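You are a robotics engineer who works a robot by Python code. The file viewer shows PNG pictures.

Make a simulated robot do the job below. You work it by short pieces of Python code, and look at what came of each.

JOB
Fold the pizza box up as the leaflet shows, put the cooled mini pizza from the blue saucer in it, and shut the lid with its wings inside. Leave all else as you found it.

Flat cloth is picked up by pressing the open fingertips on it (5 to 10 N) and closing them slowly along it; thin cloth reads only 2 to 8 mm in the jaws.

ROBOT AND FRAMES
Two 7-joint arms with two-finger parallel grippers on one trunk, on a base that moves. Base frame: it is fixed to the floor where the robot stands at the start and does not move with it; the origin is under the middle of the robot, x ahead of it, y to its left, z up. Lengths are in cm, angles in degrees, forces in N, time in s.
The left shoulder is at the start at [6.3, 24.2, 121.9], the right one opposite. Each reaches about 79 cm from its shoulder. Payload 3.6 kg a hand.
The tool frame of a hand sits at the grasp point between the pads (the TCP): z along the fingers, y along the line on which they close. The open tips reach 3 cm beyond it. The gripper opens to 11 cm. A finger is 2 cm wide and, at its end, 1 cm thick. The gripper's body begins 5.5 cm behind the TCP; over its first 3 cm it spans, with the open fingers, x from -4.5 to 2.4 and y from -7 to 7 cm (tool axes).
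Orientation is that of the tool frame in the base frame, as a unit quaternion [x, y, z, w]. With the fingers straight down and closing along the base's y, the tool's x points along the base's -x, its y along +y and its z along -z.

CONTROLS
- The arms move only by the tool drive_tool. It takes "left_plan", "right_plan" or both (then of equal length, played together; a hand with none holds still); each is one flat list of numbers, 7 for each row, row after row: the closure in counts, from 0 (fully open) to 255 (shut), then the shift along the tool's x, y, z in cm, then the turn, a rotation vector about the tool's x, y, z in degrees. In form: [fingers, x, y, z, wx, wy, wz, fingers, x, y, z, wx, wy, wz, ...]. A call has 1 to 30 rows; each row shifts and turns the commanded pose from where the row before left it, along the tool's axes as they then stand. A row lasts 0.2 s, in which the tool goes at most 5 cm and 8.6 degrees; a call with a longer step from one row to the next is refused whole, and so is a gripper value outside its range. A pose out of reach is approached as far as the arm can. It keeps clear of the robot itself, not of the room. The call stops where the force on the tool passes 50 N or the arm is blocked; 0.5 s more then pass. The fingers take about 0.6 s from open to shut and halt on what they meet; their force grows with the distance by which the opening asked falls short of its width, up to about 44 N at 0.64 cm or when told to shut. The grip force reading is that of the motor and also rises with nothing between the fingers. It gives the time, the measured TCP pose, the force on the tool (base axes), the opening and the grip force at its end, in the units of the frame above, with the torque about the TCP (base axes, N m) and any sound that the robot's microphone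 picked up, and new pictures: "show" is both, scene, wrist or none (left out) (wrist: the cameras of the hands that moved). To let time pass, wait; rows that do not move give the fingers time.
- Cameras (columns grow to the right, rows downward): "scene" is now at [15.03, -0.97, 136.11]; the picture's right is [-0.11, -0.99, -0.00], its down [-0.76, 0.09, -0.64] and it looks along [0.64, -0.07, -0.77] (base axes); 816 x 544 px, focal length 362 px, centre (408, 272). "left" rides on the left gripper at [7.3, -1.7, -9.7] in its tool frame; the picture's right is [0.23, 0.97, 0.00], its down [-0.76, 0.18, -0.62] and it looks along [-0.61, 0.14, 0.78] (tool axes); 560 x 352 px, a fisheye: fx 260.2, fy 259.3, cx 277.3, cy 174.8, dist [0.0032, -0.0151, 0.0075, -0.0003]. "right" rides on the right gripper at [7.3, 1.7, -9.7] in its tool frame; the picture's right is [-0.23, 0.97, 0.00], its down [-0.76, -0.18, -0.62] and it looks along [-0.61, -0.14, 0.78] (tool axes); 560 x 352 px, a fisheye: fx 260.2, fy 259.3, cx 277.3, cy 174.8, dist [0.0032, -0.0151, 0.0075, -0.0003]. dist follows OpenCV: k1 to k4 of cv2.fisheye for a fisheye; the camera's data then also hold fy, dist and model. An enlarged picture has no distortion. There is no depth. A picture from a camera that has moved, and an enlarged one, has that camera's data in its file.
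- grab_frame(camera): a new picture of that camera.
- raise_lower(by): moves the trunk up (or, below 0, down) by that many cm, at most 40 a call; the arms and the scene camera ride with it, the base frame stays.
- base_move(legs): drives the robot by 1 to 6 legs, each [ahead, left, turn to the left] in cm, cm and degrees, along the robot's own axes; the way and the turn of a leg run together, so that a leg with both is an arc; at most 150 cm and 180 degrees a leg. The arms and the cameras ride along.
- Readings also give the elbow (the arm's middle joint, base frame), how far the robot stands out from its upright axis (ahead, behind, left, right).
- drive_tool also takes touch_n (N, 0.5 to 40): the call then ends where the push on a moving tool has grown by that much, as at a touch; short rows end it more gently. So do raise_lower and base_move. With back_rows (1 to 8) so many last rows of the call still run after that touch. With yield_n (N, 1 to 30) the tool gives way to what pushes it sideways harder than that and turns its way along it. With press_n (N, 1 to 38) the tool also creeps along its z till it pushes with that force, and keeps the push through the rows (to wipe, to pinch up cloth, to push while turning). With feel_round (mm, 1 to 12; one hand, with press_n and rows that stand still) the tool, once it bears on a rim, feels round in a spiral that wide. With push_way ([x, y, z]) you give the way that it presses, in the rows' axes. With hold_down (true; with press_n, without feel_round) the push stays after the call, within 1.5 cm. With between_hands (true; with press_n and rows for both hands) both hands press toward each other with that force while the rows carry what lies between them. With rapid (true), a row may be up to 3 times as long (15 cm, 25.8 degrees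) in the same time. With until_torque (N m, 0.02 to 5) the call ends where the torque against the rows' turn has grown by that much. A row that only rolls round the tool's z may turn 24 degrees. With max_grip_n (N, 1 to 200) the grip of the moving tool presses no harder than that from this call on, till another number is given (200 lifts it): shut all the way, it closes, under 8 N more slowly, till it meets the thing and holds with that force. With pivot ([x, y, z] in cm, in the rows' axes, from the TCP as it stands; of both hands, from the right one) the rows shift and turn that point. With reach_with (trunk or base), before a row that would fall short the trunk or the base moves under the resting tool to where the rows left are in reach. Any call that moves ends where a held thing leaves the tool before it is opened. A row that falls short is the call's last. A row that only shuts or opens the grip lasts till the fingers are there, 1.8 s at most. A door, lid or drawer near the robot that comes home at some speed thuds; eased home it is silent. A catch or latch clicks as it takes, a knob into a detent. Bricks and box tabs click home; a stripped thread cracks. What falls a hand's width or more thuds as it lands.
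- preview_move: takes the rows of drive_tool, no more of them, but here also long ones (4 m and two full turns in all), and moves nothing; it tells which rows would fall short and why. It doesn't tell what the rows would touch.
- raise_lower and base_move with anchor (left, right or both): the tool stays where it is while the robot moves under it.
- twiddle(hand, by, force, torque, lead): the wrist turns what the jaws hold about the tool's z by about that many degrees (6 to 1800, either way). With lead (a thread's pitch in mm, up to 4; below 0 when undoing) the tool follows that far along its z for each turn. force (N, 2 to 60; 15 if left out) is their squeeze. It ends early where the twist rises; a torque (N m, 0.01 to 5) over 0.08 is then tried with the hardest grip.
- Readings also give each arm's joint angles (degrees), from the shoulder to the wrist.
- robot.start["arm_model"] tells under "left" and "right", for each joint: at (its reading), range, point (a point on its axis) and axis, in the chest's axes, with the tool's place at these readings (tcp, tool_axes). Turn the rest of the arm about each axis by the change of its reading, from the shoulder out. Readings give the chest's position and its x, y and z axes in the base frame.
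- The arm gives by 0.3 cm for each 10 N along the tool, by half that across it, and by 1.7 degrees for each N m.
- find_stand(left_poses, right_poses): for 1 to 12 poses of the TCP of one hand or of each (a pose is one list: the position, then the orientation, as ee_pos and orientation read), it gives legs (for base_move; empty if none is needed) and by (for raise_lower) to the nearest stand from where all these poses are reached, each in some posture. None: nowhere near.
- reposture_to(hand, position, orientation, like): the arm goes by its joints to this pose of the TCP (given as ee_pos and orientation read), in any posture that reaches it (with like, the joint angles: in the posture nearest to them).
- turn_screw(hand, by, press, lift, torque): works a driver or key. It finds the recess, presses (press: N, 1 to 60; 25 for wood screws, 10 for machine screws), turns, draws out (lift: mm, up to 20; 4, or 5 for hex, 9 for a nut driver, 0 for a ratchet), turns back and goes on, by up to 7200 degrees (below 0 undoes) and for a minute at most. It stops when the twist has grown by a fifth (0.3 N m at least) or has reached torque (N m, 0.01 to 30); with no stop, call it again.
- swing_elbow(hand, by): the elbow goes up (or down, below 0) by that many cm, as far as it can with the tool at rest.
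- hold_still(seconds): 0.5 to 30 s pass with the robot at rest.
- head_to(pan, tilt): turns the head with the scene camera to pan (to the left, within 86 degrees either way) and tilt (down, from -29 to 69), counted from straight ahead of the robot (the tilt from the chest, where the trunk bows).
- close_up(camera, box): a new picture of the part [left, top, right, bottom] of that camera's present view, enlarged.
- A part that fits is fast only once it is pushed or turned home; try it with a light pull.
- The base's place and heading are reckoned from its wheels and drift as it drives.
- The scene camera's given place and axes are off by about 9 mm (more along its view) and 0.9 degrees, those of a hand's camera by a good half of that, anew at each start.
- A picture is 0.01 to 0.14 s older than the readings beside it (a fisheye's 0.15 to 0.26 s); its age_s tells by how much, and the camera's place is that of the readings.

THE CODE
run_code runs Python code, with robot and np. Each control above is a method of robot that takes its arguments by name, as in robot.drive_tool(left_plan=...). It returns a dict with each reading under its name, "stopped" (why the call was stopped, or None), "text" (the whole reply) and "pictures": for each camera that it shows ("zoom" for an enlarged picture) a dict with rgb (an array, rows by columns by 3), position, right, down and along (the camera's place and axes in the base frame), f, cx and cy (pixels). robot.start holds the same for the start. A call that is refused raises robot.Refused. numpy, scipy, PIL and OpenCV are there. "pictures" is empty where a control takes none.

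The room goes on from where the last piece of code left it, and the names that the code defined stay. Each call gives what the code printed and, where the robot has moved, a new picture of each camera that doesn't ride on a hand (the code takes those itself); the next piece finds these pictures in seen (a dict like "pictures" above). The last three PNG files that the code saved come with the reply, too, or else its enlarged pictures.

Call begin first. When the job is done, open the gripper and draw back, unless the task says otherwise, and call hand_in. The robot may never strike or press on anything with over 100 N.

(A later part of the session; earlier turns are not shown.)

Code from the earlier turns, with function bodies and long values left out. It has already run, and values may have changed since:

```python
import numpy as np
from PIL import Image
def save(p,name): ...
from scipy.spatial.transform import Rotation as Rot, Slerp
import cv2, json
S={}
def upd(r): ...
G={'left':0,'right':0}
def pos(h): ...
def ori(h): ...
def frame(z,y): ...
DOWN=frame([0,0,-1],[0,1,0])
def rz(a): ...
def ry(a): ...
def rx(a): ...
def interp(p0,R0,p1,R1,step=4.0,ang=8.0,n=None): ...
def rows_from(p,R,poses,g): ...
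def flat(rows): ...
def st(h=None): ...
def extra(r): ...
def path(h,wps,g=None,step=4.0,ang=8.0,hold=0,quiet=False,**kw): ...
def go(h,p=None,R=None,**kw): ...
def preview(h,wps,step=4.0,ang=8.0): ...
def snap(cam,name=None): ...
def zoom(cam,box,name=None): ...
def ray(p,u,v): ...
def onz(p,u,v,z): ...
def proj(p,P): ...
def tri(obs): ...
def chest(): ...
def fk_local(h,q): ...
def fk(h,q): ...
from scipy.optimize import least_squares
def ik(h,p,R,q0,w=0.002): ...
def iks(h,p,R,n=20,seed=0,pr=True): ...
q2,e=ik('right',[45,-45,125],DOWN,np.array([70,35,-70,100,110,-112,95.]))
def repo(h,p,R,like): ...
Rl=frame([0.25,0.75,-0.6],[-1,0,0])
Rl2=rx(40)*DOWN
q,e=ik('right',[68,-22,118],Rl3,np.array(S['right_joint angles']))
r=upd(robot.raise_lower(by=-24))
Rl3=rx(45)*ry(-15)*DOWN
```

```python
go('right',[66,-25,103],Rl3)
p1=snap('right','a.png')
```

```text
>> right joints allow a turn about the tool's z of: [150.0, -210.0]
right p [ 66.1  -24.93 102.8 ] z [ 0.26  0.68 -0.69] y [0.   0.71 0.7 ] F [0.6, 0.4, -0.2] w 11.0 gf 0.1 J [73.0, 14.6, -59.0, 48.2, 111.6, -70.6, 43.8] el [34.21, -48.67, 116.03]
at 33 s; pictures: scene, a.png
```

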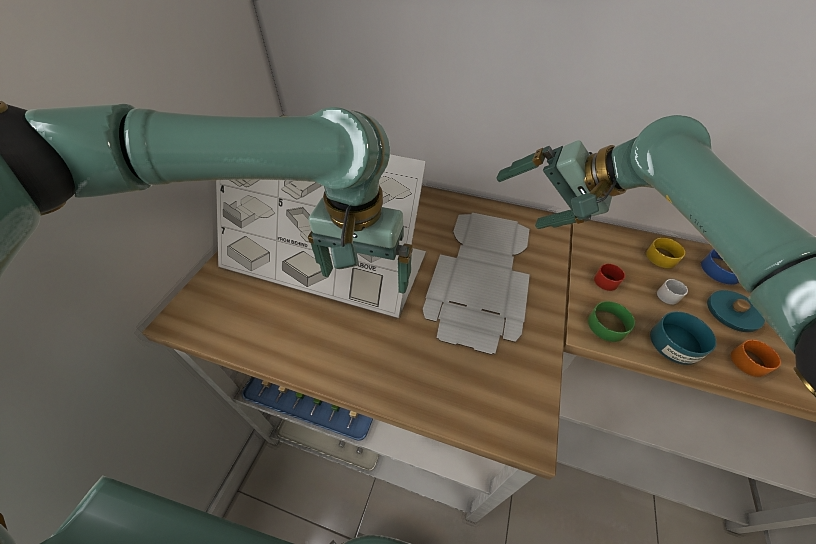

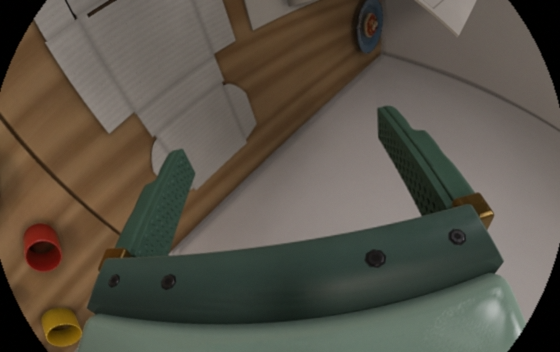

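```python
z=zoom('right',[330,0,410,70],'a.png')
print(onz(p1,371,26,80.5), onz(p1,382,53,79.2))
go('right',[68,-20,103],rx(55)*ry(-5)*DOWN)
p2=snap('right','b.png')
z2=zoom('right',[200,0,460,160],'c.png')
```

```text
[83.95839617 30.37431453 80.5       ] [97.29772849 40.50027249 79.2       ]
  >> right hand out of reach, approached as far as the arm can: row 2 (row 2: the arm is stretched; short by 2.3 cm and 6.0 degrees) | right joints allow a turn about the tool's z of: [150.0, -200.0]
right p [ 67.24 -22.07 103.04] z [ 0.16  0.77 -0.62] y [-0.01  0.63  0.78] F [0.2, 0.2, 0.5] w 11.0 gf 0.1 J [80.2, -1.2, -50.9, 13.4, 122.4, -80.2, 25.1] el [35.42, -40.19, 119.74]
at 34 s; pictures: scene, a.png, b.png, c.png
```

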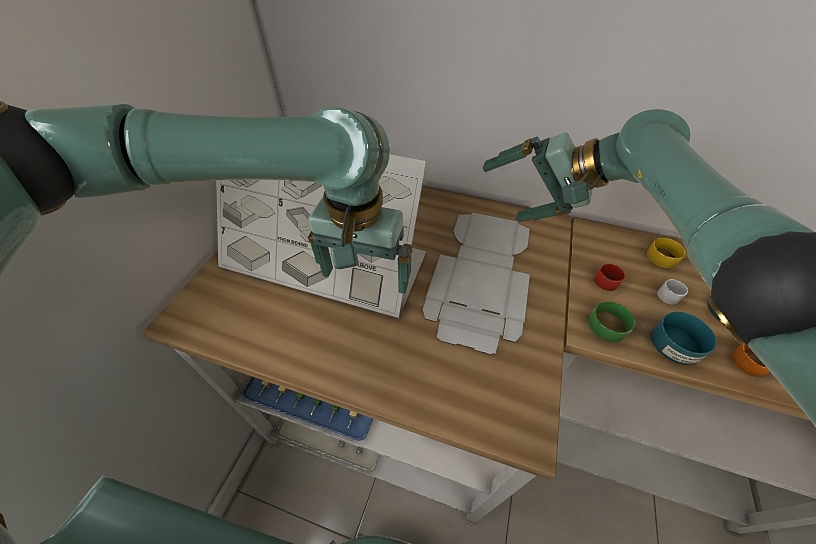

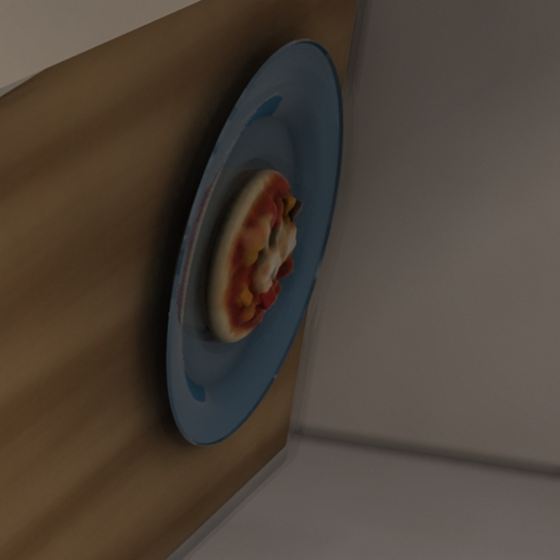

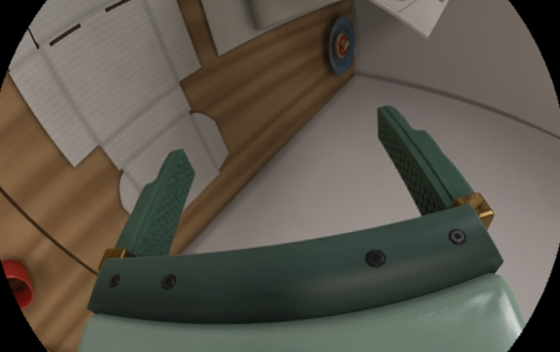

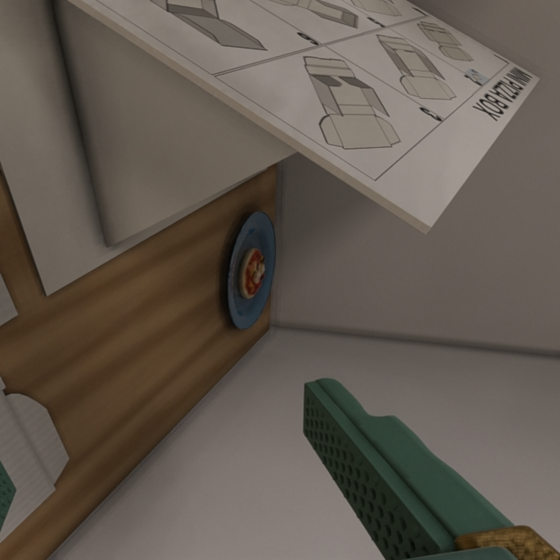

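```python
path('right',[([55,-28,100],DOWN),([42,-28,90],DOWN)],g=255)
go('right',[42,-28,84.5])
r=go('right',[42,-28,80.5],step=0.25,touch_n=3)
r=upd(robot.hold_still(seconds=0.5)); st('right')
r=upd(robot.head_to(pan=0,tilt=55))
```

```text
>> right joints allow a turn about the tool's z of: [70.0, -280.0]
right p [ 41.83 -28.18  90.32] z [-0.  0. -1.] y [ 0.01  1.   -0.  ] F [-0.8, 0.1, -0.2] w 0.0 gf 34.4 J [72.6, 27.4, -92.5, 100.5, 97.8, -97.7, 105.2] el [31.66, -54.77, 115.12]
  >> right joints allow a turn about the tool's z of: [70.0, -270.0]
right p [ 41.95 -27.83  84.13] z [-0.01  0.   -1.  ] y [ 0.01  1.   -0.  ] F [-0.2, 0.2, -0.7] w 0.0 gf 34.3 J [65.8, 24.4, -93.2, 92.2, 89.6, -91.4, 99.1] el [30.58, -53.36, 111.44]
  >> right joints allow a turn about the tool's z of: [70.0, -270.0] | stopped in row 8 (right hand): the force on the tool changed by as much as was asked; the commanded pose now lies on the row's line, as far along as the tool got
right p [ 41.88 -28.03  82.99] z [-0.  0. -1.] y [ 0.01  1.   -0.  ] F [0.3, 0.0, 1.2] w 0.0 gf 34.6 J [64.4, 24.2, -93.3, 90.7, 87.7, -89.9, 97.8] el [30.69, -52.91, 110.92]
right p [ 41.89 -28.03  82.99] z [-0.  0. -1.] y [ 0.01  1.   -0.  ] F [0.0, 0.3, 2.0] w 0.0 gf 33.8 J [64.4, 24.2, -93.3, 90.7, 87.8, -89.9, 97.8] el [30.69, -52.91, 110.92]
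at 42 s; pictures: scene
```

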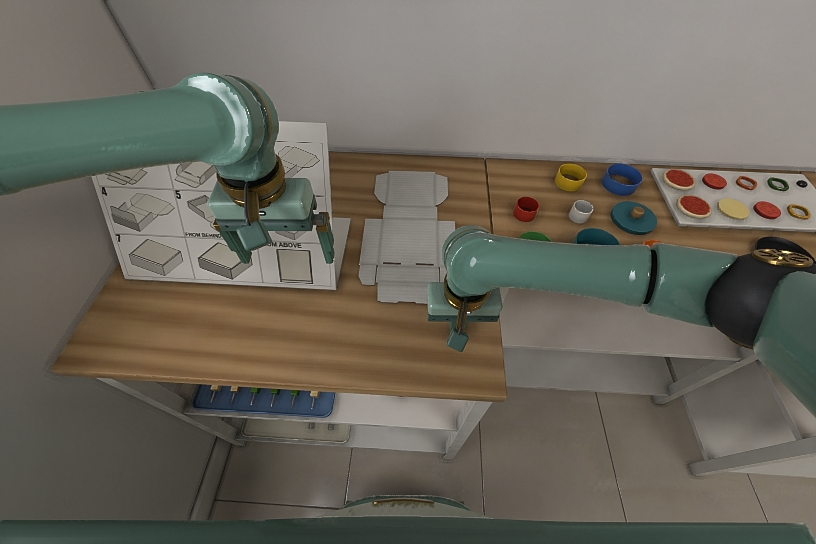

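```python
TZ=80.0
CMD={h:(pos(h),ori(h)) for h in('left','right')}
def sync(h=None):
    for hh in([h] if h else['left','right']): CMD[hh]=(pos(hh),ori(hh))
def cp(h): return CMD[h][0].copy()
def cR(h): return CMD[h][1]
def st(h=None):
    for hh in ([h] if h else ['left','right']):
        M=ori(hh).as_matrix()
        print(hh,'p',np.round(pos(hh),2),'tip',np.round(pos(hh)+3*M[:,2],2),'z',np.round(M[:,2],2),'y',np.round(M[:,1],2),'err',np.round(pos(hh)-CMD[hh][0],2),'F',S[hh+'_wrist_force'],'w',S[hh+'_width'],'gf',S[hh+'_finger_force'],'J',np.round(S[hh+'_joint angles']).astype(int).tolist())
def extra(r):
    ls=[l for l in r['text'].split('\n') if not any(l.startswith(k) for k in ['left_','right_','time_s','trunk travel','robot x','stands out','chest ','head pan']) and 'joints allow a turn' not in l]
    if ls: print('  >>',' | '.join(ls))
def build(h,wps,step,ang):
    pp,RR=CMD[h];poses=[]
    for q,Q in wps:
        q=pp if q is None else np.array(q,float); Q=RR if Q is None else Q
        poses+=interp(pp,RR,q,Q,step,ang);pp,RR=q,Q
    return poses
def play(P,g={},quiet=False,**kw):
    """P: dict hand->list of poses"""
    n=max(len(v) for v in P.values())
    for h in P: P[h]=P[h]+[P[h][-1]]*(n-len(P[h]))
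    for i in range(0,n,30):
        args={}
        for h in P:
            gg=g.get(h,None); gg=G[h] if gg is None else gg
            if hasattr(gg,'__len__'): gg=(list(gg)+[gg[-1]]*n)[i:i+30]; G[h]=gg[min(len(gg),len(P[h][i:i+30]))-1]
            else: G[h]=gg
            args[h+'_plan']=flat(rows_from(*CMD[h],P[h][i:i+30],gg))
        r=upd(robot.drive_tool(**args,**kw)); extra(r)
        bad=r['stopped'] or 'out of reach' in r['text']
        for h in P:
            if bad or 'press_n' in kw or 'yield_n' in kw: sync(h)
            else: CMD[h]=P[h][i:i+30][-1]
        if bad: break
    if not quiet:
        for h in P: st(h)
    return r
def path(h,wps,g=None,step=3.0,ang=7.0,hold=0,**kw):
    poses=build(h,wps,step,ang); poses+=[poses[-1]]*hold
    return play({h:poses},{h:g},**kw)
def preview(h,wps):
    poses=[(np.array(q,float),Q) for q,Q in wps]
    r=robot.preview_move(**{h+'_plan':flat(rows_from(*CMD[h],poses,G[h]))}); print(r['text']); return r
def T(tip,R): return (np.array(tip,float)-3*R.as_matrix()[:,2],R)
def tip(h): return pos(h)+3*ori(h).as_matrix()[:,2]
def ctip(h): return cp(h)+3*cR(h).as_matrix()[:,2]
def wait(s=0.5,h=None):
    r=upd(robot.hold_still(seconds=s)); extra(r); st(h); return r
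go('right',[42,-28,88],DOWN,hold=2)
go('right',[48,-26,87],ry(-25)*DOWN,g=0,hold=2)
p1=snap('right','a.png')
z1=zoom('right',[200,0,440,200],'b.png')
```

```text
right p [ 42.07 -27.97  87.97] tip [ 42.06 -27.96  84.97] z [-0.  0. -1.] y [-0.  1.  0.] err [ 0.07  0.03 -0.03] F [0.3, 1.1, -0.7] w 0.0 gf 33.8 J [70, 26, -93, 97, 94, -96, 102]
right p [ 48.   -25.94  87.25] tip [ 49.26 -25.94  84.53] z [ 0.42  0.   -0.91] y [-0.  1. -0.] err [0.   0.06 0.25] F [-0.2, -0.2, 0.0] w 11.0 gf 0.0 J [66, 23, -94, 97, 62, -88, 109]
at 45 s; pictures: scene, a.png, b.png
```

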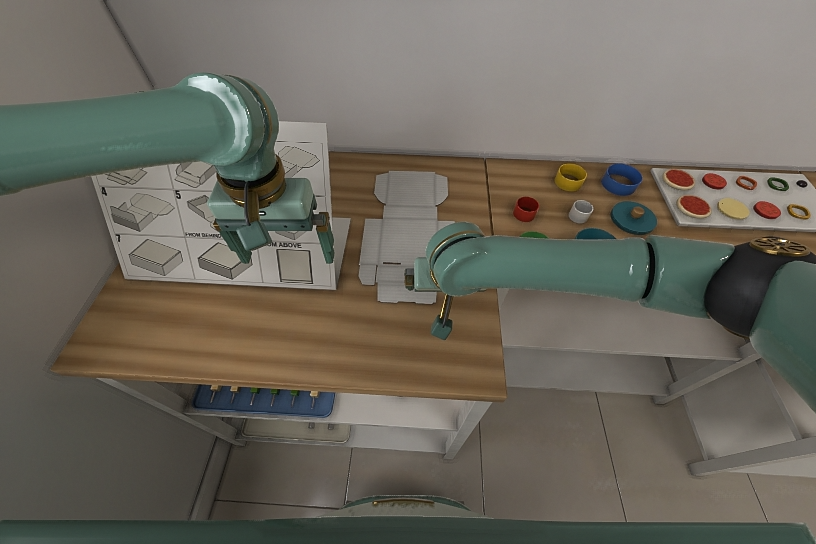

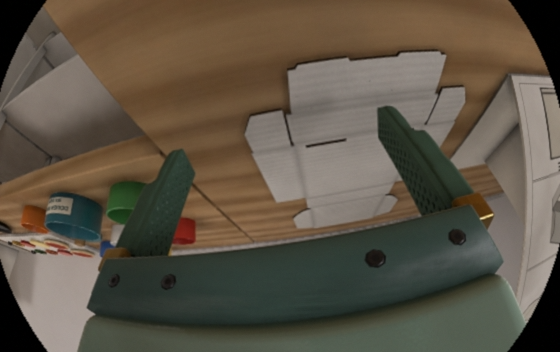

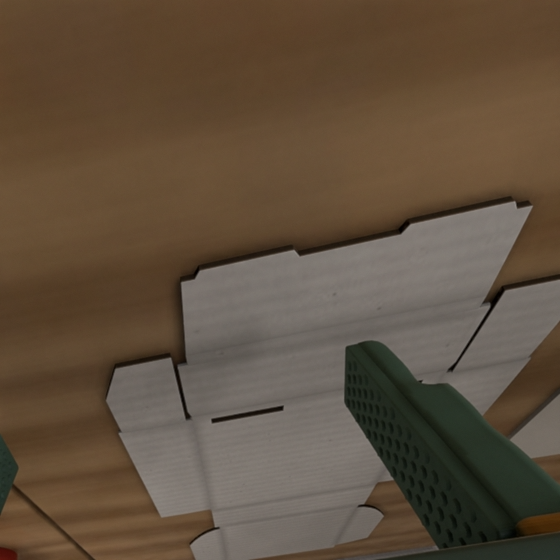

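```python
R=ry(-60)*DOWN
print(R.apply([7.3,1.7,-9.7]))
q,e=ik('right',[46,-24,86],R,np.array(S['right_joint angles'])); print(q.round(),e,fk('right',q)[2].round())
preview('right',[([46,-24,86],R)])
```

```text
[-12.05044642   1.7         -1.47198545]
[  55.   20. -105.   99.   16.  -99.  136.] 0.0007467976310869721 [[  5. -36. 126.]
 [  5. -43. 126.]
 [ 12. -46. 120.]
 [ 28. -51. 106.]
 [ 30. -43. 101.]
 [ 30. -24.  96.]
 [ 34. -24.  93.]]
every row is in reach
at 45 s; pictures: scene
```

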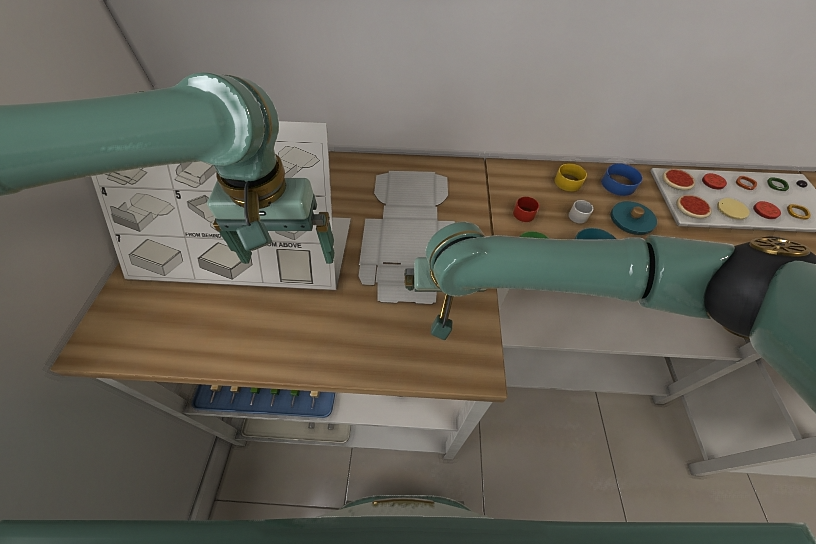

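```python
go('right',[46,-24,87],ry(-60)*DOWN,hold=2)
p1=snap('right','a.png')
def zat(cam,P,half,name=None,rot=False):
    p=snap(cam);u,v=proj(p,P);H,W=p['rgb'].shape[:2]
    hx=half;hy=half*(H/W if cam=='scene' else 1)
    u=min(max(u,hx),W-hx);v=min(max(v,hy),H-hy)
    z=zoom(cam,[u-hx,v-hy,u+hx,v+hy])
    if name:
        im=z['rgb'][::-1,::-1] if rot else z['rgb']
        Image.fromarray(np.ascontiguousarray(im)).save(name)
    return z
z=zat('right',[52,-27,80],50,'b.png',True)
z=zat('right',[50,-14,80],50,'c.png',True)
```

```text
right p [ 46.05 -23.94  87.18] tip [ 48.65 -23.93  85.68] z [ 0.87  0.   -0.5 ] y [-0.  1. -0.] err [0.05 0.06 0.18] F [0.7, 0.1, 0.4] w 11.0 gf 0.0 J [55, 20, -102, 101, 17, -100, 134]
at 46 s; pictures: scene, a.png, b.png, c.png
```

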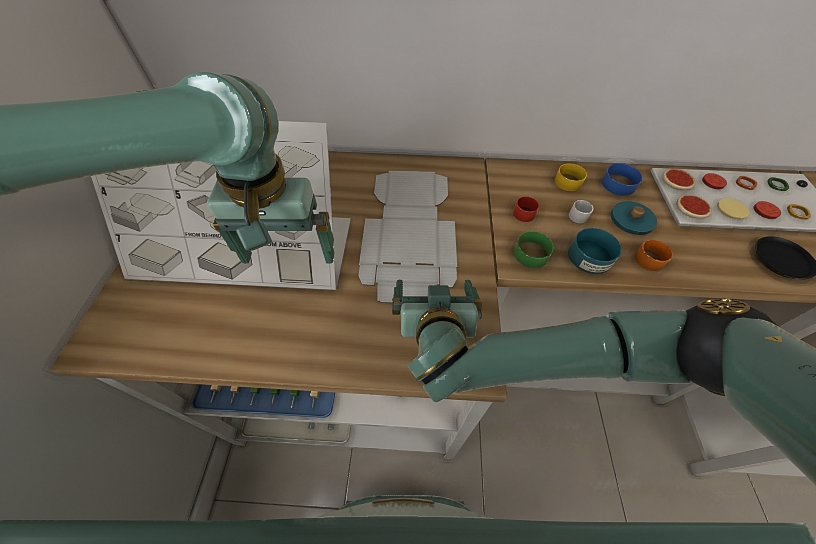

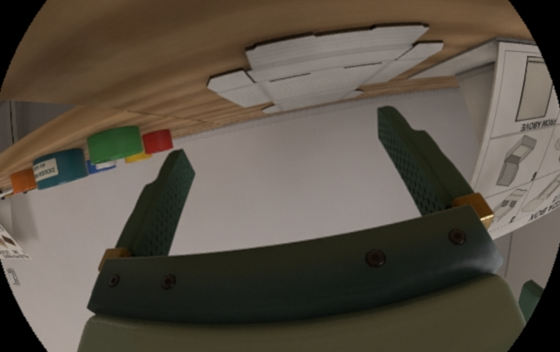

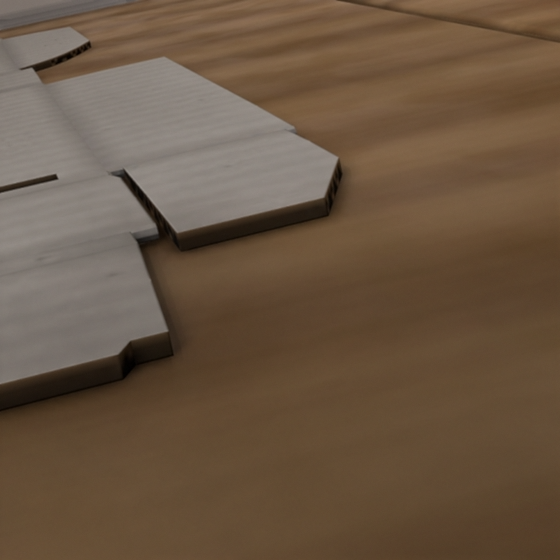

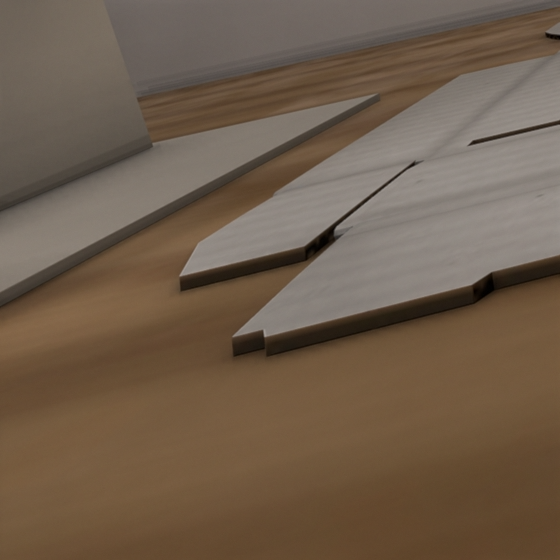

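```python
def projN(p,P):
    d=np.asarray(P,float)-p['position'];c=np.stack([d@p['right'],d@p['down'],d@p['along']],-1)
    if p.get('dist') is not None:
        r=np.hypot(c[...,0],c[...,1])+1e-9;th=np.arctan2(r,c[...,2]);k=p['dist'];td=th*(1+k[0]*th**2+k[1]*th**4+k[2]*th**6+k[3]*th**8)
        return np.stack([p['cx']+p['f']*td*c[...,0]/r,p['cy']+p['fy']*td*c[...,1]/r],-1)
    return np.stack([p['cx']+p['f']*c[...,0]/c[...,2],p['cy']+p['f']*c[...,1]/c[...,2]],-1)
def ortho(p,x0,x1,y0,y1,z,s=20,name=None,grid=True):
    xs=np.arange(x1,x0,-1/s);ys=np.arange(y1,y0,-1/s)
    X,Y=np.meshgrid(xs,ys,indexing='ij');uv=projN(p,np.stack([X,Y,np.full_like(X,z)],-1)).astype(np.float32)
    im=cv2.remap(p['rgb'],uv[...,0]-0.5,uv[...,1]-0.5,cv2.INTER_LINEAR)
    if grid:
        im=im.copy();ov=im.copy()
        for x in range(int(np.ceil(x0)),int(x1)+1):
            if x%2==0:
                r=int(round((x1-x)*s));cv2.line(ov,(0,r),(im.shape[1],r),(0,255,255),1);cv2.putText(im,str(x),(2,r-2),0,0.4,(255,255,0),1);cv2.putText(ov,str(x),(2,r-2),0,0.4,(255,255,0),1)
        for y in range(int(np.ceil(y0)),int(y1)+1):
            if y%2==0:
                c=int(round((y1-y)*s));cv2.line(ov,(c,0),(c,im.shape[0]),(0,255,255),1);cv2.putText(im,str(y),(c+2,12),0,0.4,(255,255,0),1);cv2.putText(ov,str(y),(c+2,12),0,0.4,(255,255,0),1)
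        im=cv2.addWeighted(im,0.75,ov,0.25,0)
    if name: Image.fromarray(im).save(name)
    return im
go('right',[42,-36,95],DOWN,hold=2)
zs=zat('scene',[64,-19,80],110,'a.png')
o=ortho(zs,45,89,-33,-6,80.25,24,'b.png')
```

```text
right p [ 42.04 -36.    94.98] tip [ 42.04 -35.99  91.98] z [-0.  0. -1.] y [-0.01  1.    0.  ] err [ 0.04  0.   -0.02] F [0.7, 0.2, 0.4] w 11.0 gf 0.0 J [76, 42, -88, 110, 104, -102, 100]
at 49 s; pictures: scene, a.png, b.png
```

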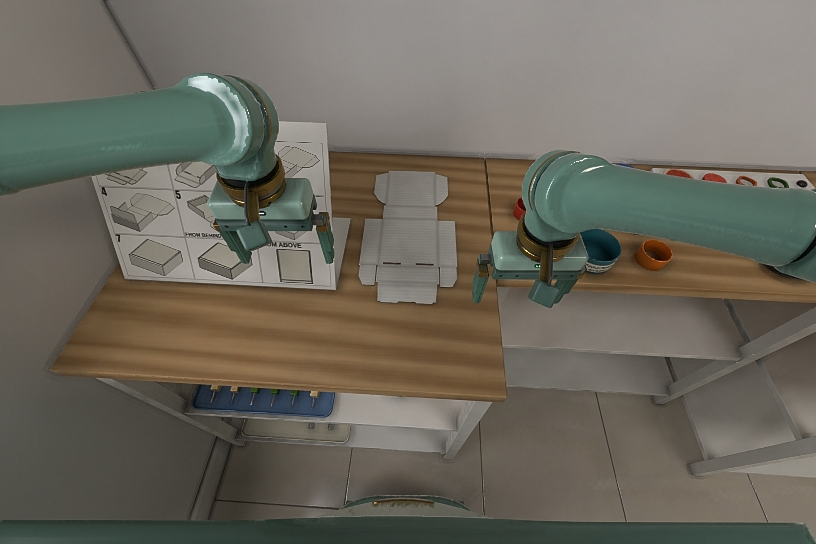

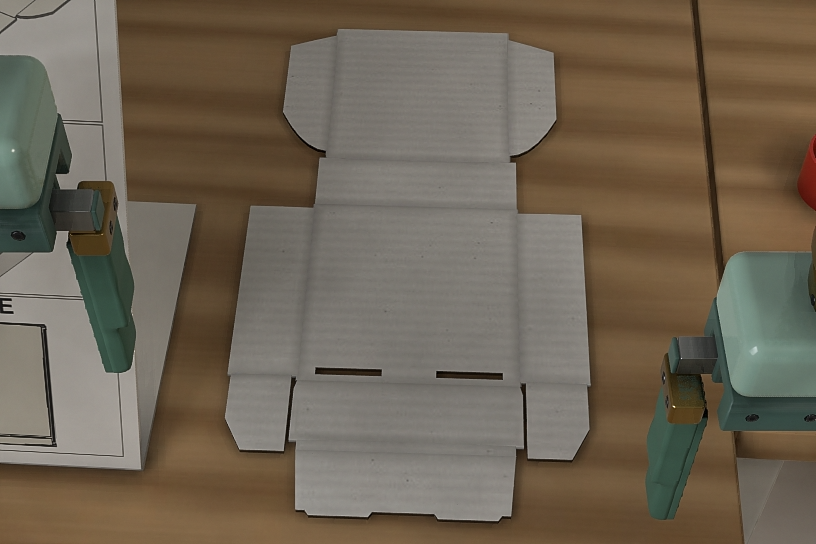

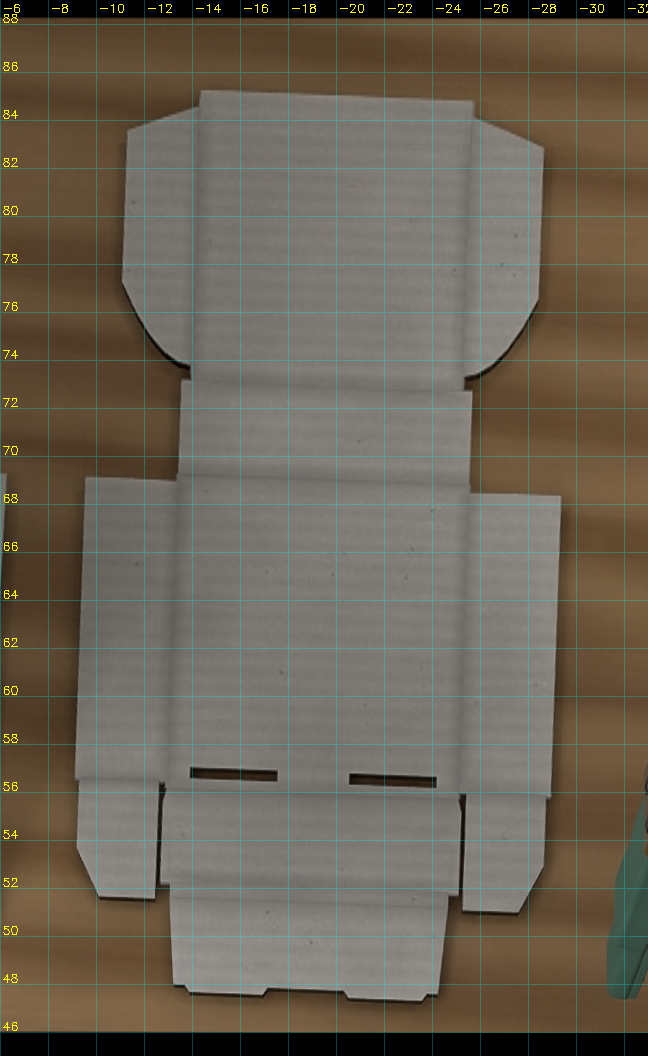

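```python
VIEWS=[]
def addview(h):
    r=upd(robot.hold_still(seconds=0.5))
    p=snap(h); VIEWS.append((h,p,pos(h),ori(h))); return p
ims=[]
for P,R in [([52,-22,92],DOWN),([54,-30,91],rz(45)*DOWN),([60,-31,92],rz(80)*DOWN),([52,-20,90],rz(-35)*DOWN),([62,-22,97],ry(12)*DOWN),([50,-24,88],ry(-25)*DOWN)]:
    go('right',P,R); ims.append(addview('right')['rgb'])
Image.fromarray(np.vstack([np.hstack(ims[i:i+2]) for i in(0,2,4)])).save('a.png')
go('right',[42,-42,95],DOWN,hold=2)
```

```text
right p [ 51.74 -21.82  92.08] tip [ 51.73 -21.81  89.08] z [-0.  0. -1.] y [-0.  1.  0.] err [-0.26  0.18  0.08] F [0.0, 0.3, 1.1] w 11.0 gf 0.0 J [75, 8, -87, 67, 103, -100, 89]
right p [ 54.14 -29.93  91.16] tip [ 54.14 -29.94  88.16] z [ 0. -0. -1.] y [-0.71  0.7  -0.  ] err [0.14 0.07 0.16] F [1.0, 0.3, -0.5] w 11.0 gf 0.2 J [72, 18, -81, 68, 100, -100, 35]
right p [ 59.97 -30.94  92.05] tip [ 59.96 -30.93  89.05] z [-0.  0. -1.] y [-0.99  0.16  0.  ] err [-0.03  0.06  0.05] F [0.3, 0.0, 0.7] w 11.0 gf 0.2 J [75, 8, -75, 42, 98, -100, -17]
right p [ 52.   -19.9   90.07] tip [ 52.   -19.91  87.07] z [ 0. -0. -1.] y [ 0.57  0.82 -0.  ] err [0.   0.1  0.07] F [0.4, -0.2, -0.3] w 11.0 gf 0.0 J [74, 4, -88, 60, 100, -96, 122]
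  >> right hand out of reach, approached as far as the arm can: row 4 (row 4: the arm is stretched; short by 1.3 cm and 4.0 degrees)
right p [ 57.56 -21.05  93.94] tip [ 57.2  -21.    90.96] z [-0.12  0.02 -0.99] y [ 0.26  0.97 -0.02] err [0. 0. 0.] F [0.4, 0.7, 1.3] w 11.0 gf 0.1 J [80, -16, -79, 12, 108, -102, 74]
right p [ 49.96 -23.87  87.87] tip [ 51.23 -23.88  85.15] z [ 0.42 -0.   -0.91] y [ 0.  1. -0.] err [-0.04  0.13 -0.13] F [-0.5, -0.1, 0.0] w 11.0 gf 0.1 J [68, 19, -93, 91, 64, -88, 107]
right p [ 41.94 -41.71  94.98] tip [ 41.95 -41.7   91.98] z [ 0.  0. -1.] y [0. 1. 0.] err [-0.06  0.29 -0.02] F [-0.7, -0.4, 0.0] w 11.0 gf 0.1 J [77, 51, -90, 112, 103, -97, 91]
at 65 s; pictures: scene, a.png
```

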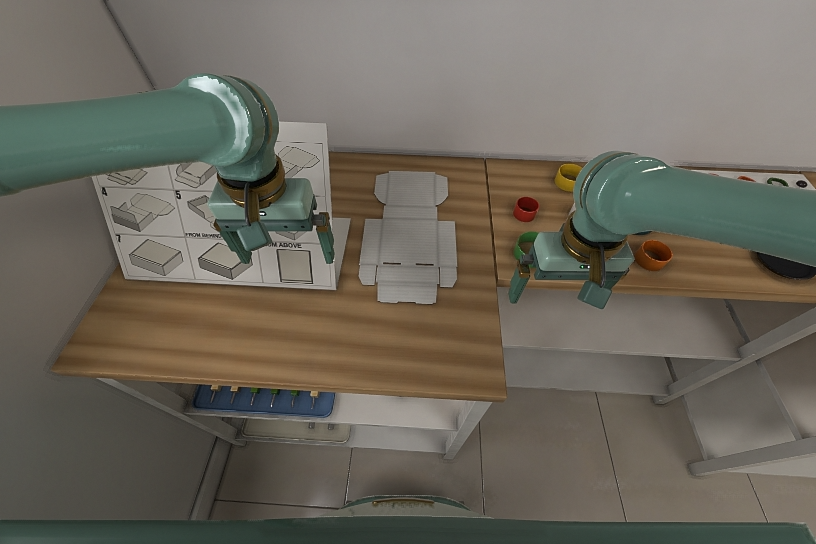

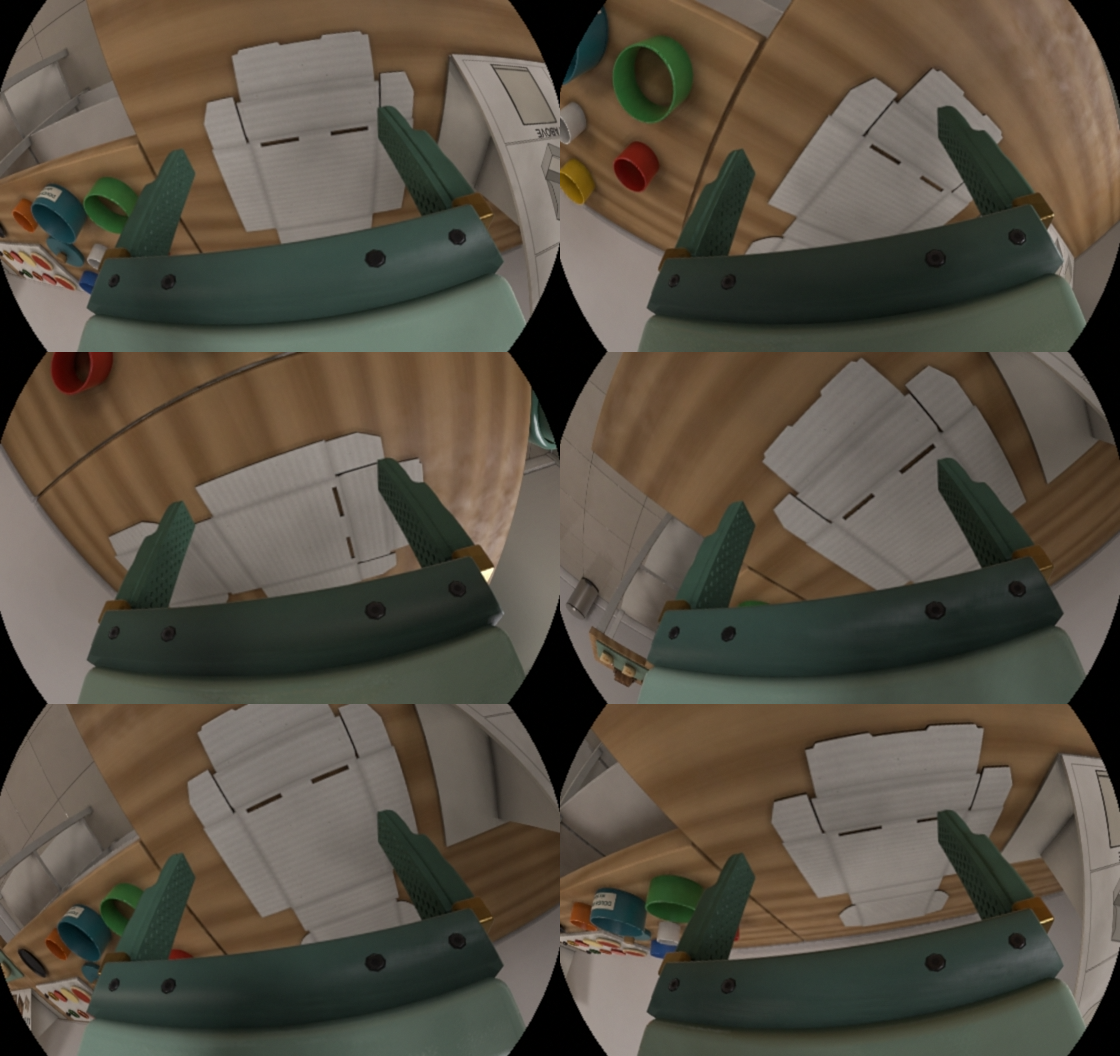

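```python
go('right',[38,-52,97],DOWN)
ims=[]
go('left',[44,-18,98],DOWN)
for P,R in [([52,-19,92],DOWN),([52,-17,91],rz(-40)*DOWN),([54,-17,91],rz(-75)*DOWN),([52,-20,90],rz(30)*DOWN),([50,-18,88],ry(-25)*DOWN)]:
    go('left',P,R); ims.append(addview('left')['rgb'])
ims.append(ims[0]*0)
Image.fromarray(np.vstack([np.hstack(ims[i:i+2]) for i in(0,2,4)])).save('a.png')
path('left',[([44,-18,94],DOWN),([41,0,97],DOWN)],hold=2)
wait()
zs=zat('scene',[64,-19,80],110,'b.png')
```

```text
right p [ 37.9  -51.71  97.05] tip [ 37.91 -51.69  94.05] z [ 0.    0.01 -1.  ] y [-0.    1.    0.01] err [-0.1   0.29  0.05] F [0.1, -0.2, 0.0] w 11.0 gf 0.1 J [76, 71, -88, 120, 105, -95, 79]
left p [ 43.98 -18.21  98.11] tip [ 43.99 -18.2   95.11] z [ 0.  0. -1.] y [-0.  1.  0.] err [-0.02 -0.21  0.11] F [0.1, -0.8, -0.2] w 11.02 gf 0.1 J [87, 13, -96, 92, 112, -99, 110]
left p [ 51.94 -19.08  91.94] tip [ 51.93 -19.09  88.94] z [-0. -0. -1.] y [-0.  1. -0.] err [-0.06 -0.08 -0.06] F [0.4, -0.1, -0.5] w 11.02 gf 0.0 J [79, 3, -93, 61, 106, -94, 88]
left p [ 52.06 -17.09  90.93] tip [ 52.06 -17.09  87.93] z [ 0.  0. -1.] y [0.64 0.77 0.  ] err [ 0.06 -0.09 -0.07] F [0.2, 0.3, -0.2] w 11.02 gf 0.1 J [76, 6, -90, 63, 103, -96, 48]
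left p [ 54.14 -17.16  90.99] tip [ 54.15 -17.14  87.99] z [ 0.    0.01 -1.  ] y [0.97 0.26 0.  ] err [ 0.14 -0.16 -0.01] F [-0.4, -0.7, -0.4] w 11.02 gf 0.1 J [75, 3, -86, 55, 101, -97, 8]
left p [ 52.04 -20.15  89.92] tip [ 52.03 -20.14  86.92] z [-0.  0. -1.] y [-0.5   0.87  0.  ] err [ 0.04 -0.15 -0.08] F [-0.7, -0.5, 0.1] w 11.02 gf 0.2 J [77, 0, -93, 56, 104, -93, 116]
left p [ 50.2  -18.13  88.09] tip [ 51.48 -18.14  85.38] z [ 0.43 -0.   -0.9 ] y [ 0.  1. -0.] err [ 0.2  -0.13  0.09] F [0.6, 0.0, 0.5] w 11.02 gf 0.1 J [76, 10, -105, 85, 69, -82, 113]
left p [41.13 -0.32 96.87] tip [41.15 -0.33 93.87] z [ 0.01 -0.   -1.  ] y [ 0.  1. -0.] err [ 0.13 -0.32 -0.13] F [1.0, 0.6, 0.4] w 11.02 gf 0.0 J [87, 45, -99, 114, 106, -94, 99]
left p [41.11 -0.31 96.86] tip [41.13 -0.31 93.86] z [ 0.01 -0.   -1.  ] y [0. 1. 0.] err [ 0.11 -0.31 -0.14] F [0.2, -0.2, -0.2] w 11.02 gf 0.1 J [87, 45, -100, 114, 106, -94, 99]
right p [ 37.91 -51.66  97.17] tip [ 37.92 -51.65  94.17] z [ 0.  0. -1.] y [0. 1. 0.] err [-0.09  0.34  0.17] F [0.9, 0.9, -0.6] w 11.0 gf 0.1 J [77, 71, -88, 120, 106, -95, 79]
at 84 s; pictures: scene, a.png, b.png
```

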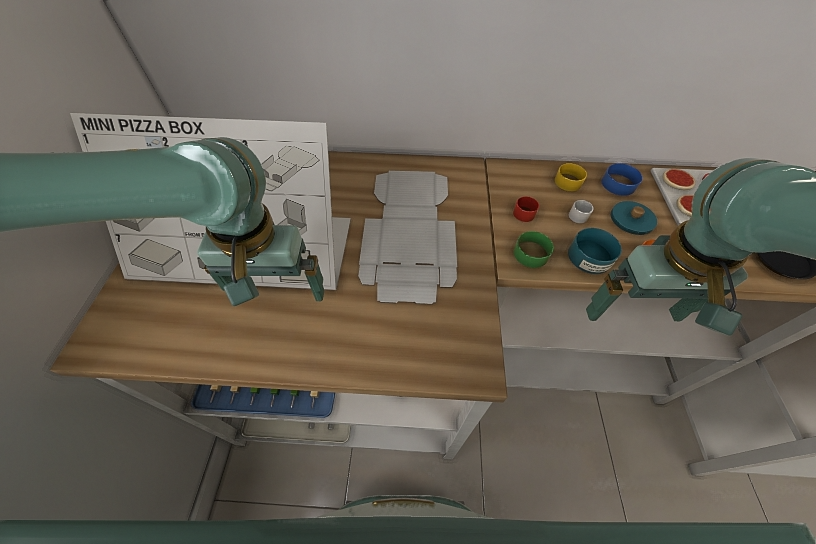

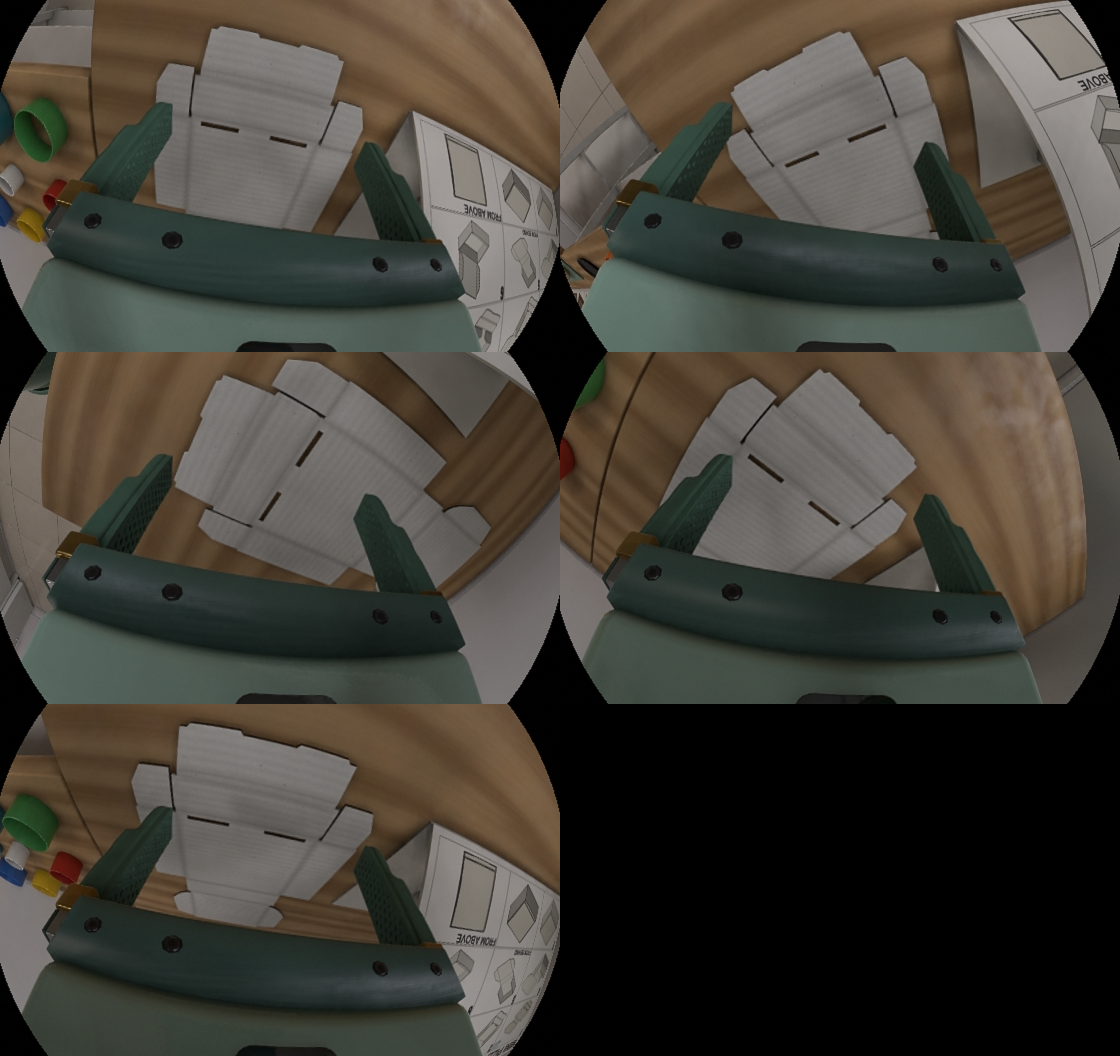

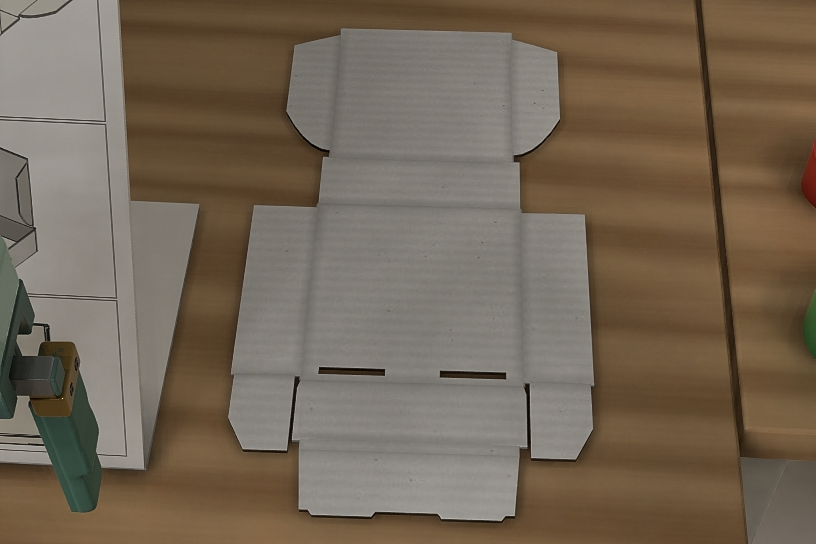

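```python
from scipy.spatial import cKDTree
from scipy import ndimage as ndi
def corr(p,c):
    M=np.array([p['right'],p['down'],p['along']],float).T
    q=dict(p);q['position']=np.array(p['position'],float)+M@c[:3];M2=M@Rot.from_rotvec(np.radians(c[3:6])).as_matrix()
    q['right'],q['down'],q['along']=M2.T;return q
def normpts(p,uv):
    if p.get('dist') is not None:
        K=np.array([[p['f'],0,p['cx']],[0,p['fy'],p['cy']],[0,0,1]],float)
        xy=cv2.fisheye.undistortPoints(uv[None].astype(float),K,np.array(p['dist'],float))[0]
    else: xy=(uv-[p['cx'],p['cy']])/p['f']
    return np.c_[xy,np.ones(len(xy))]
def back(p,n,z):
    d=n@np.array([p['right'],p['down'],p['along']],float);o=np.array(p['position'],float)
    return o+d*((z-o[2])/d[:,2])[:,None]
def edgepts(p,up=3):
    im=cv2.resize(cv2.GaussianBlur(p['rgb'],(0,0),0.6).astype(np.float32),None,fx=up,fy=up,interpolation=cv2.INTER_CUBIC)
    Rr,Gg,B=im[...,0],im[...,1],im[...,2]
    grey=(B>0.8*Rr)&(Gg<1.08*Rr)&(B>70)
    u,v=projN(p,np.array([54.,-19,80.25]))*up
    lvl=np.median(B[grey&(ndi.binary_erosion(grey,iterations=4))])
    m=(B>0.70*lvl)&(Gg<1.1*Rr)&(B>0.68*Rr)
    green=ndi.binary_dilation(ndi.binary_opening(Gg>1.12*Rr,iterations=3),iterations=5*up)
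    lab,n=ndi.label(m);l=lab[int(v),int(u)]
    if l==0: return None
    cs,_=cv2.findContours((lab==l).astype(np.uint8),cv2.RETR_EXTERNAL,cv2.CHAIN_APPROX_NONE)
    c=max(cs,key=len)[:,0];H,W=m.shape
    ok=(~green[c[:,1],c[:,0]])&(c[:,0]>6)&(c[:,1]>6)&(c[:,0]<W-7)&(c[:,1]<H-7)
    return (c[ok]+0.5)/up
es=edgepts(zs);ns=normpts(zs,es)
HV=[]
for h,p,_,_ in VIEWS:
    e=edgepts(p)
    if e is None: print('skip');continue
    n=normpts(p,e[::6]);P=back(p,n,80.25)
    d,_=cKDTree(back(zs,ns,80.25)).query(P);ok=(d<1.2)&(np.linalg.norm(P-p['position'],axis=1)<36)
    HV.append((h,p,n[ok]));print(h,ok.sum(),len(ok),np.median(d).round(2))
# corrections of the zoom are expressed in the parent camera's frame (same axes for scene zooms)
def res(x):
    ref=back(corr(zs,x[:6]),ns,80.25)[:,:2];t=cKDTree(ref);out=[]
    for h,p,n in HV:
        P=back(corr(p,x[6:12] if h=='left' else x[12:18]),n,80.25)[:,:2];d,i=t.query(P)
        a=ref[(i+12)%len(ref)]-ref[(i-12)%len(ref)];a/=np.linalg.norm(a,axis=1)[:,None]+1e-9
        out.append(np.cross(a,P-ref[i]) if False else a[:,0]*(P-ref[i])[:,1]-a[:,1]*(P-ref[i])[:,0])
    return np.r_[np.concatenate(out),x*np.r_[[0.25]*6,[0.45]*12]]
x=np.zeros(18)
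for fs in(0.5,0.15,0.07):
    s=least_squares(res,x,loss='soft_l1',f_scale=fs,diff_step=None,x_scale=1.0,jac='3-point',max_nfev=30);x=s.x
    print(x.round(2),np.median(np.abs(s.fun[:-18])).round(3))
```

```text
right 287 300 0.55
right 225 247 0.28
right 211 264 0.33
right 351 351 0.32
right 342 342 0.26
right 343 457 0.5
left 334 339 0.88
left 310 310 0.68
left 432 468 0.43
left 317 319 0.85
left 282 358 0.82
[ 0.16 -0.23  0.02  0.12  0.26 -0.67  0.17  0.16  0.33  0.08  0.73  0.22
 -0.28 -0.43  0.52 -0.46  0.4  -0.01] 0.043
[ 0.21 -0.23 -0.07  0.12  0.22 -0.7   0.16  0.16  0.3   0.07  0.77  0.2
 -0.3  -0.43  0.49 -0.46  0.44 -0.01] 0.042
[ 0.23 -0.23 -0.19  0.12  0.21 -0.73  0.15  0.15  0.26  0.05  0.79  0.18
 -0.31 -0.43  0.44 -0.48  0.44 -0.02] 0.039
at 84 s; pictures: none, as the robot has not moved
```

```python
CAL={'scene':x[:6].copy(),'left':x[6:12].copy(),'right':x[12:18].copy()}
def snap(cam,name=None):
    p=corr(robot.grab_frame(camera=cam)['pictures'][cam],CAL[cam])
    if name: save(p,name)
    return p
def zoom(cam,box,name=None):
    p=corr(robot.close_up(camera=cam,box=[int(b) for b in box])['pictures']['zoom'],CAL[cam])
    if name: save(p,name)
    return p
zc=corr(zs,CAL['scene'])
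ref=back(zc,ns,80.25)[:,:2]
# symmetric fit of the outline: centre line
def symres(v):
    a=np.radians(v[1]);u=np.array([np.cos(a),np.sin(a)]);w=np.array([-u[1],u[0]]);c=np.array([60,v[0]])
    L=np.c_[(ref-c)@u,(ref-c)@w];return cKDTree(L).query(L[::10]*[1,-1])[0]
s=least_squares(symres,[-19,-2],loss='soft_l1',f_scale=0.05);print(s.x,np.median(s.fun))
a=np.radians(s.x[1]);u=np.array([np.cos(a),np.sin(a)]);w=np.array([-u[1],u[0]]);c=np.array([60,s.x[0]])
L=np.c_[(ref-c)@u,(ref-c)@w]
ap=cv2.approxPolyDP((L*100).astype(np.int32)[:,None],8,True)[:,0]/100
print(ap.tolist())
o=ortho(zc,45,89,-33,-6,80.25,24,'b.png')
ps=snap('scene')
o=ortho(ps,26,95,-42,46,80.0,10,'a.png')
```

```text
[-19.59403506  -1.53598691] 0.020552370227238013
[[25.73, 5.64], [24.98, 5.79], [24.36, 7.56], [23.77, 8.72], [17.55, 8.71], [15.36, 7.47], [14.53, 6.63], [14.29, 6.21], [14.19, 5.7], [13.9, 5.66], [13.52, 5.74], [13.47, 6.09], [9.68, 6.06], [9.26, 6.17], [9.23, 9.96], [-3.36, 9.95], [-3.37, 9.82], [-3.58, 9.76], [-6.26, 9.79], [-8.24, 8.79], [-8.25, 6.5], [-3.37, 6.45], [-3.36, 6.19], [-3.7, 6.11], [-4.63, 6.27], [-7.6, 6.22], [-7.65, 5.84], [-11.8, 5.52], [-11.81, 5.11], [-12.11, 4.86], [-12.1, 1.91], [-11.81, 1.6], [-11.78, -1.45], [-12.11, -1.8], [-12.09, -4.82], [-11.78, -5.09], [-11.74, -5.54], [-7.61, -5.81], [-7.51, -6.24], [-4.09, -6.24], [-3.65, -6.1], [-3.33, -6.18], [-3.32, -6.42], [-8.19, -6.46], [-8.18, -8.78], [-6.23, -9.78], [-3.41, -9.77], [-3.27, -9.98], [9.33, -9.98], [9.35, -6.17], [9.73, -6.07], [13.51, -6.1], [13.61, -5.75], [14.05, -5.69], [14.26, -5.78], [14.36, -6.26], [14.77, -6.89], [15.45, -7.51], [17.62, -8.73], [23.93, -8.74], [24.63, -7.22], [25.1, -5.78], [25.81, -5.68]]
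at 84 s; pictures: b.png, a.png
```

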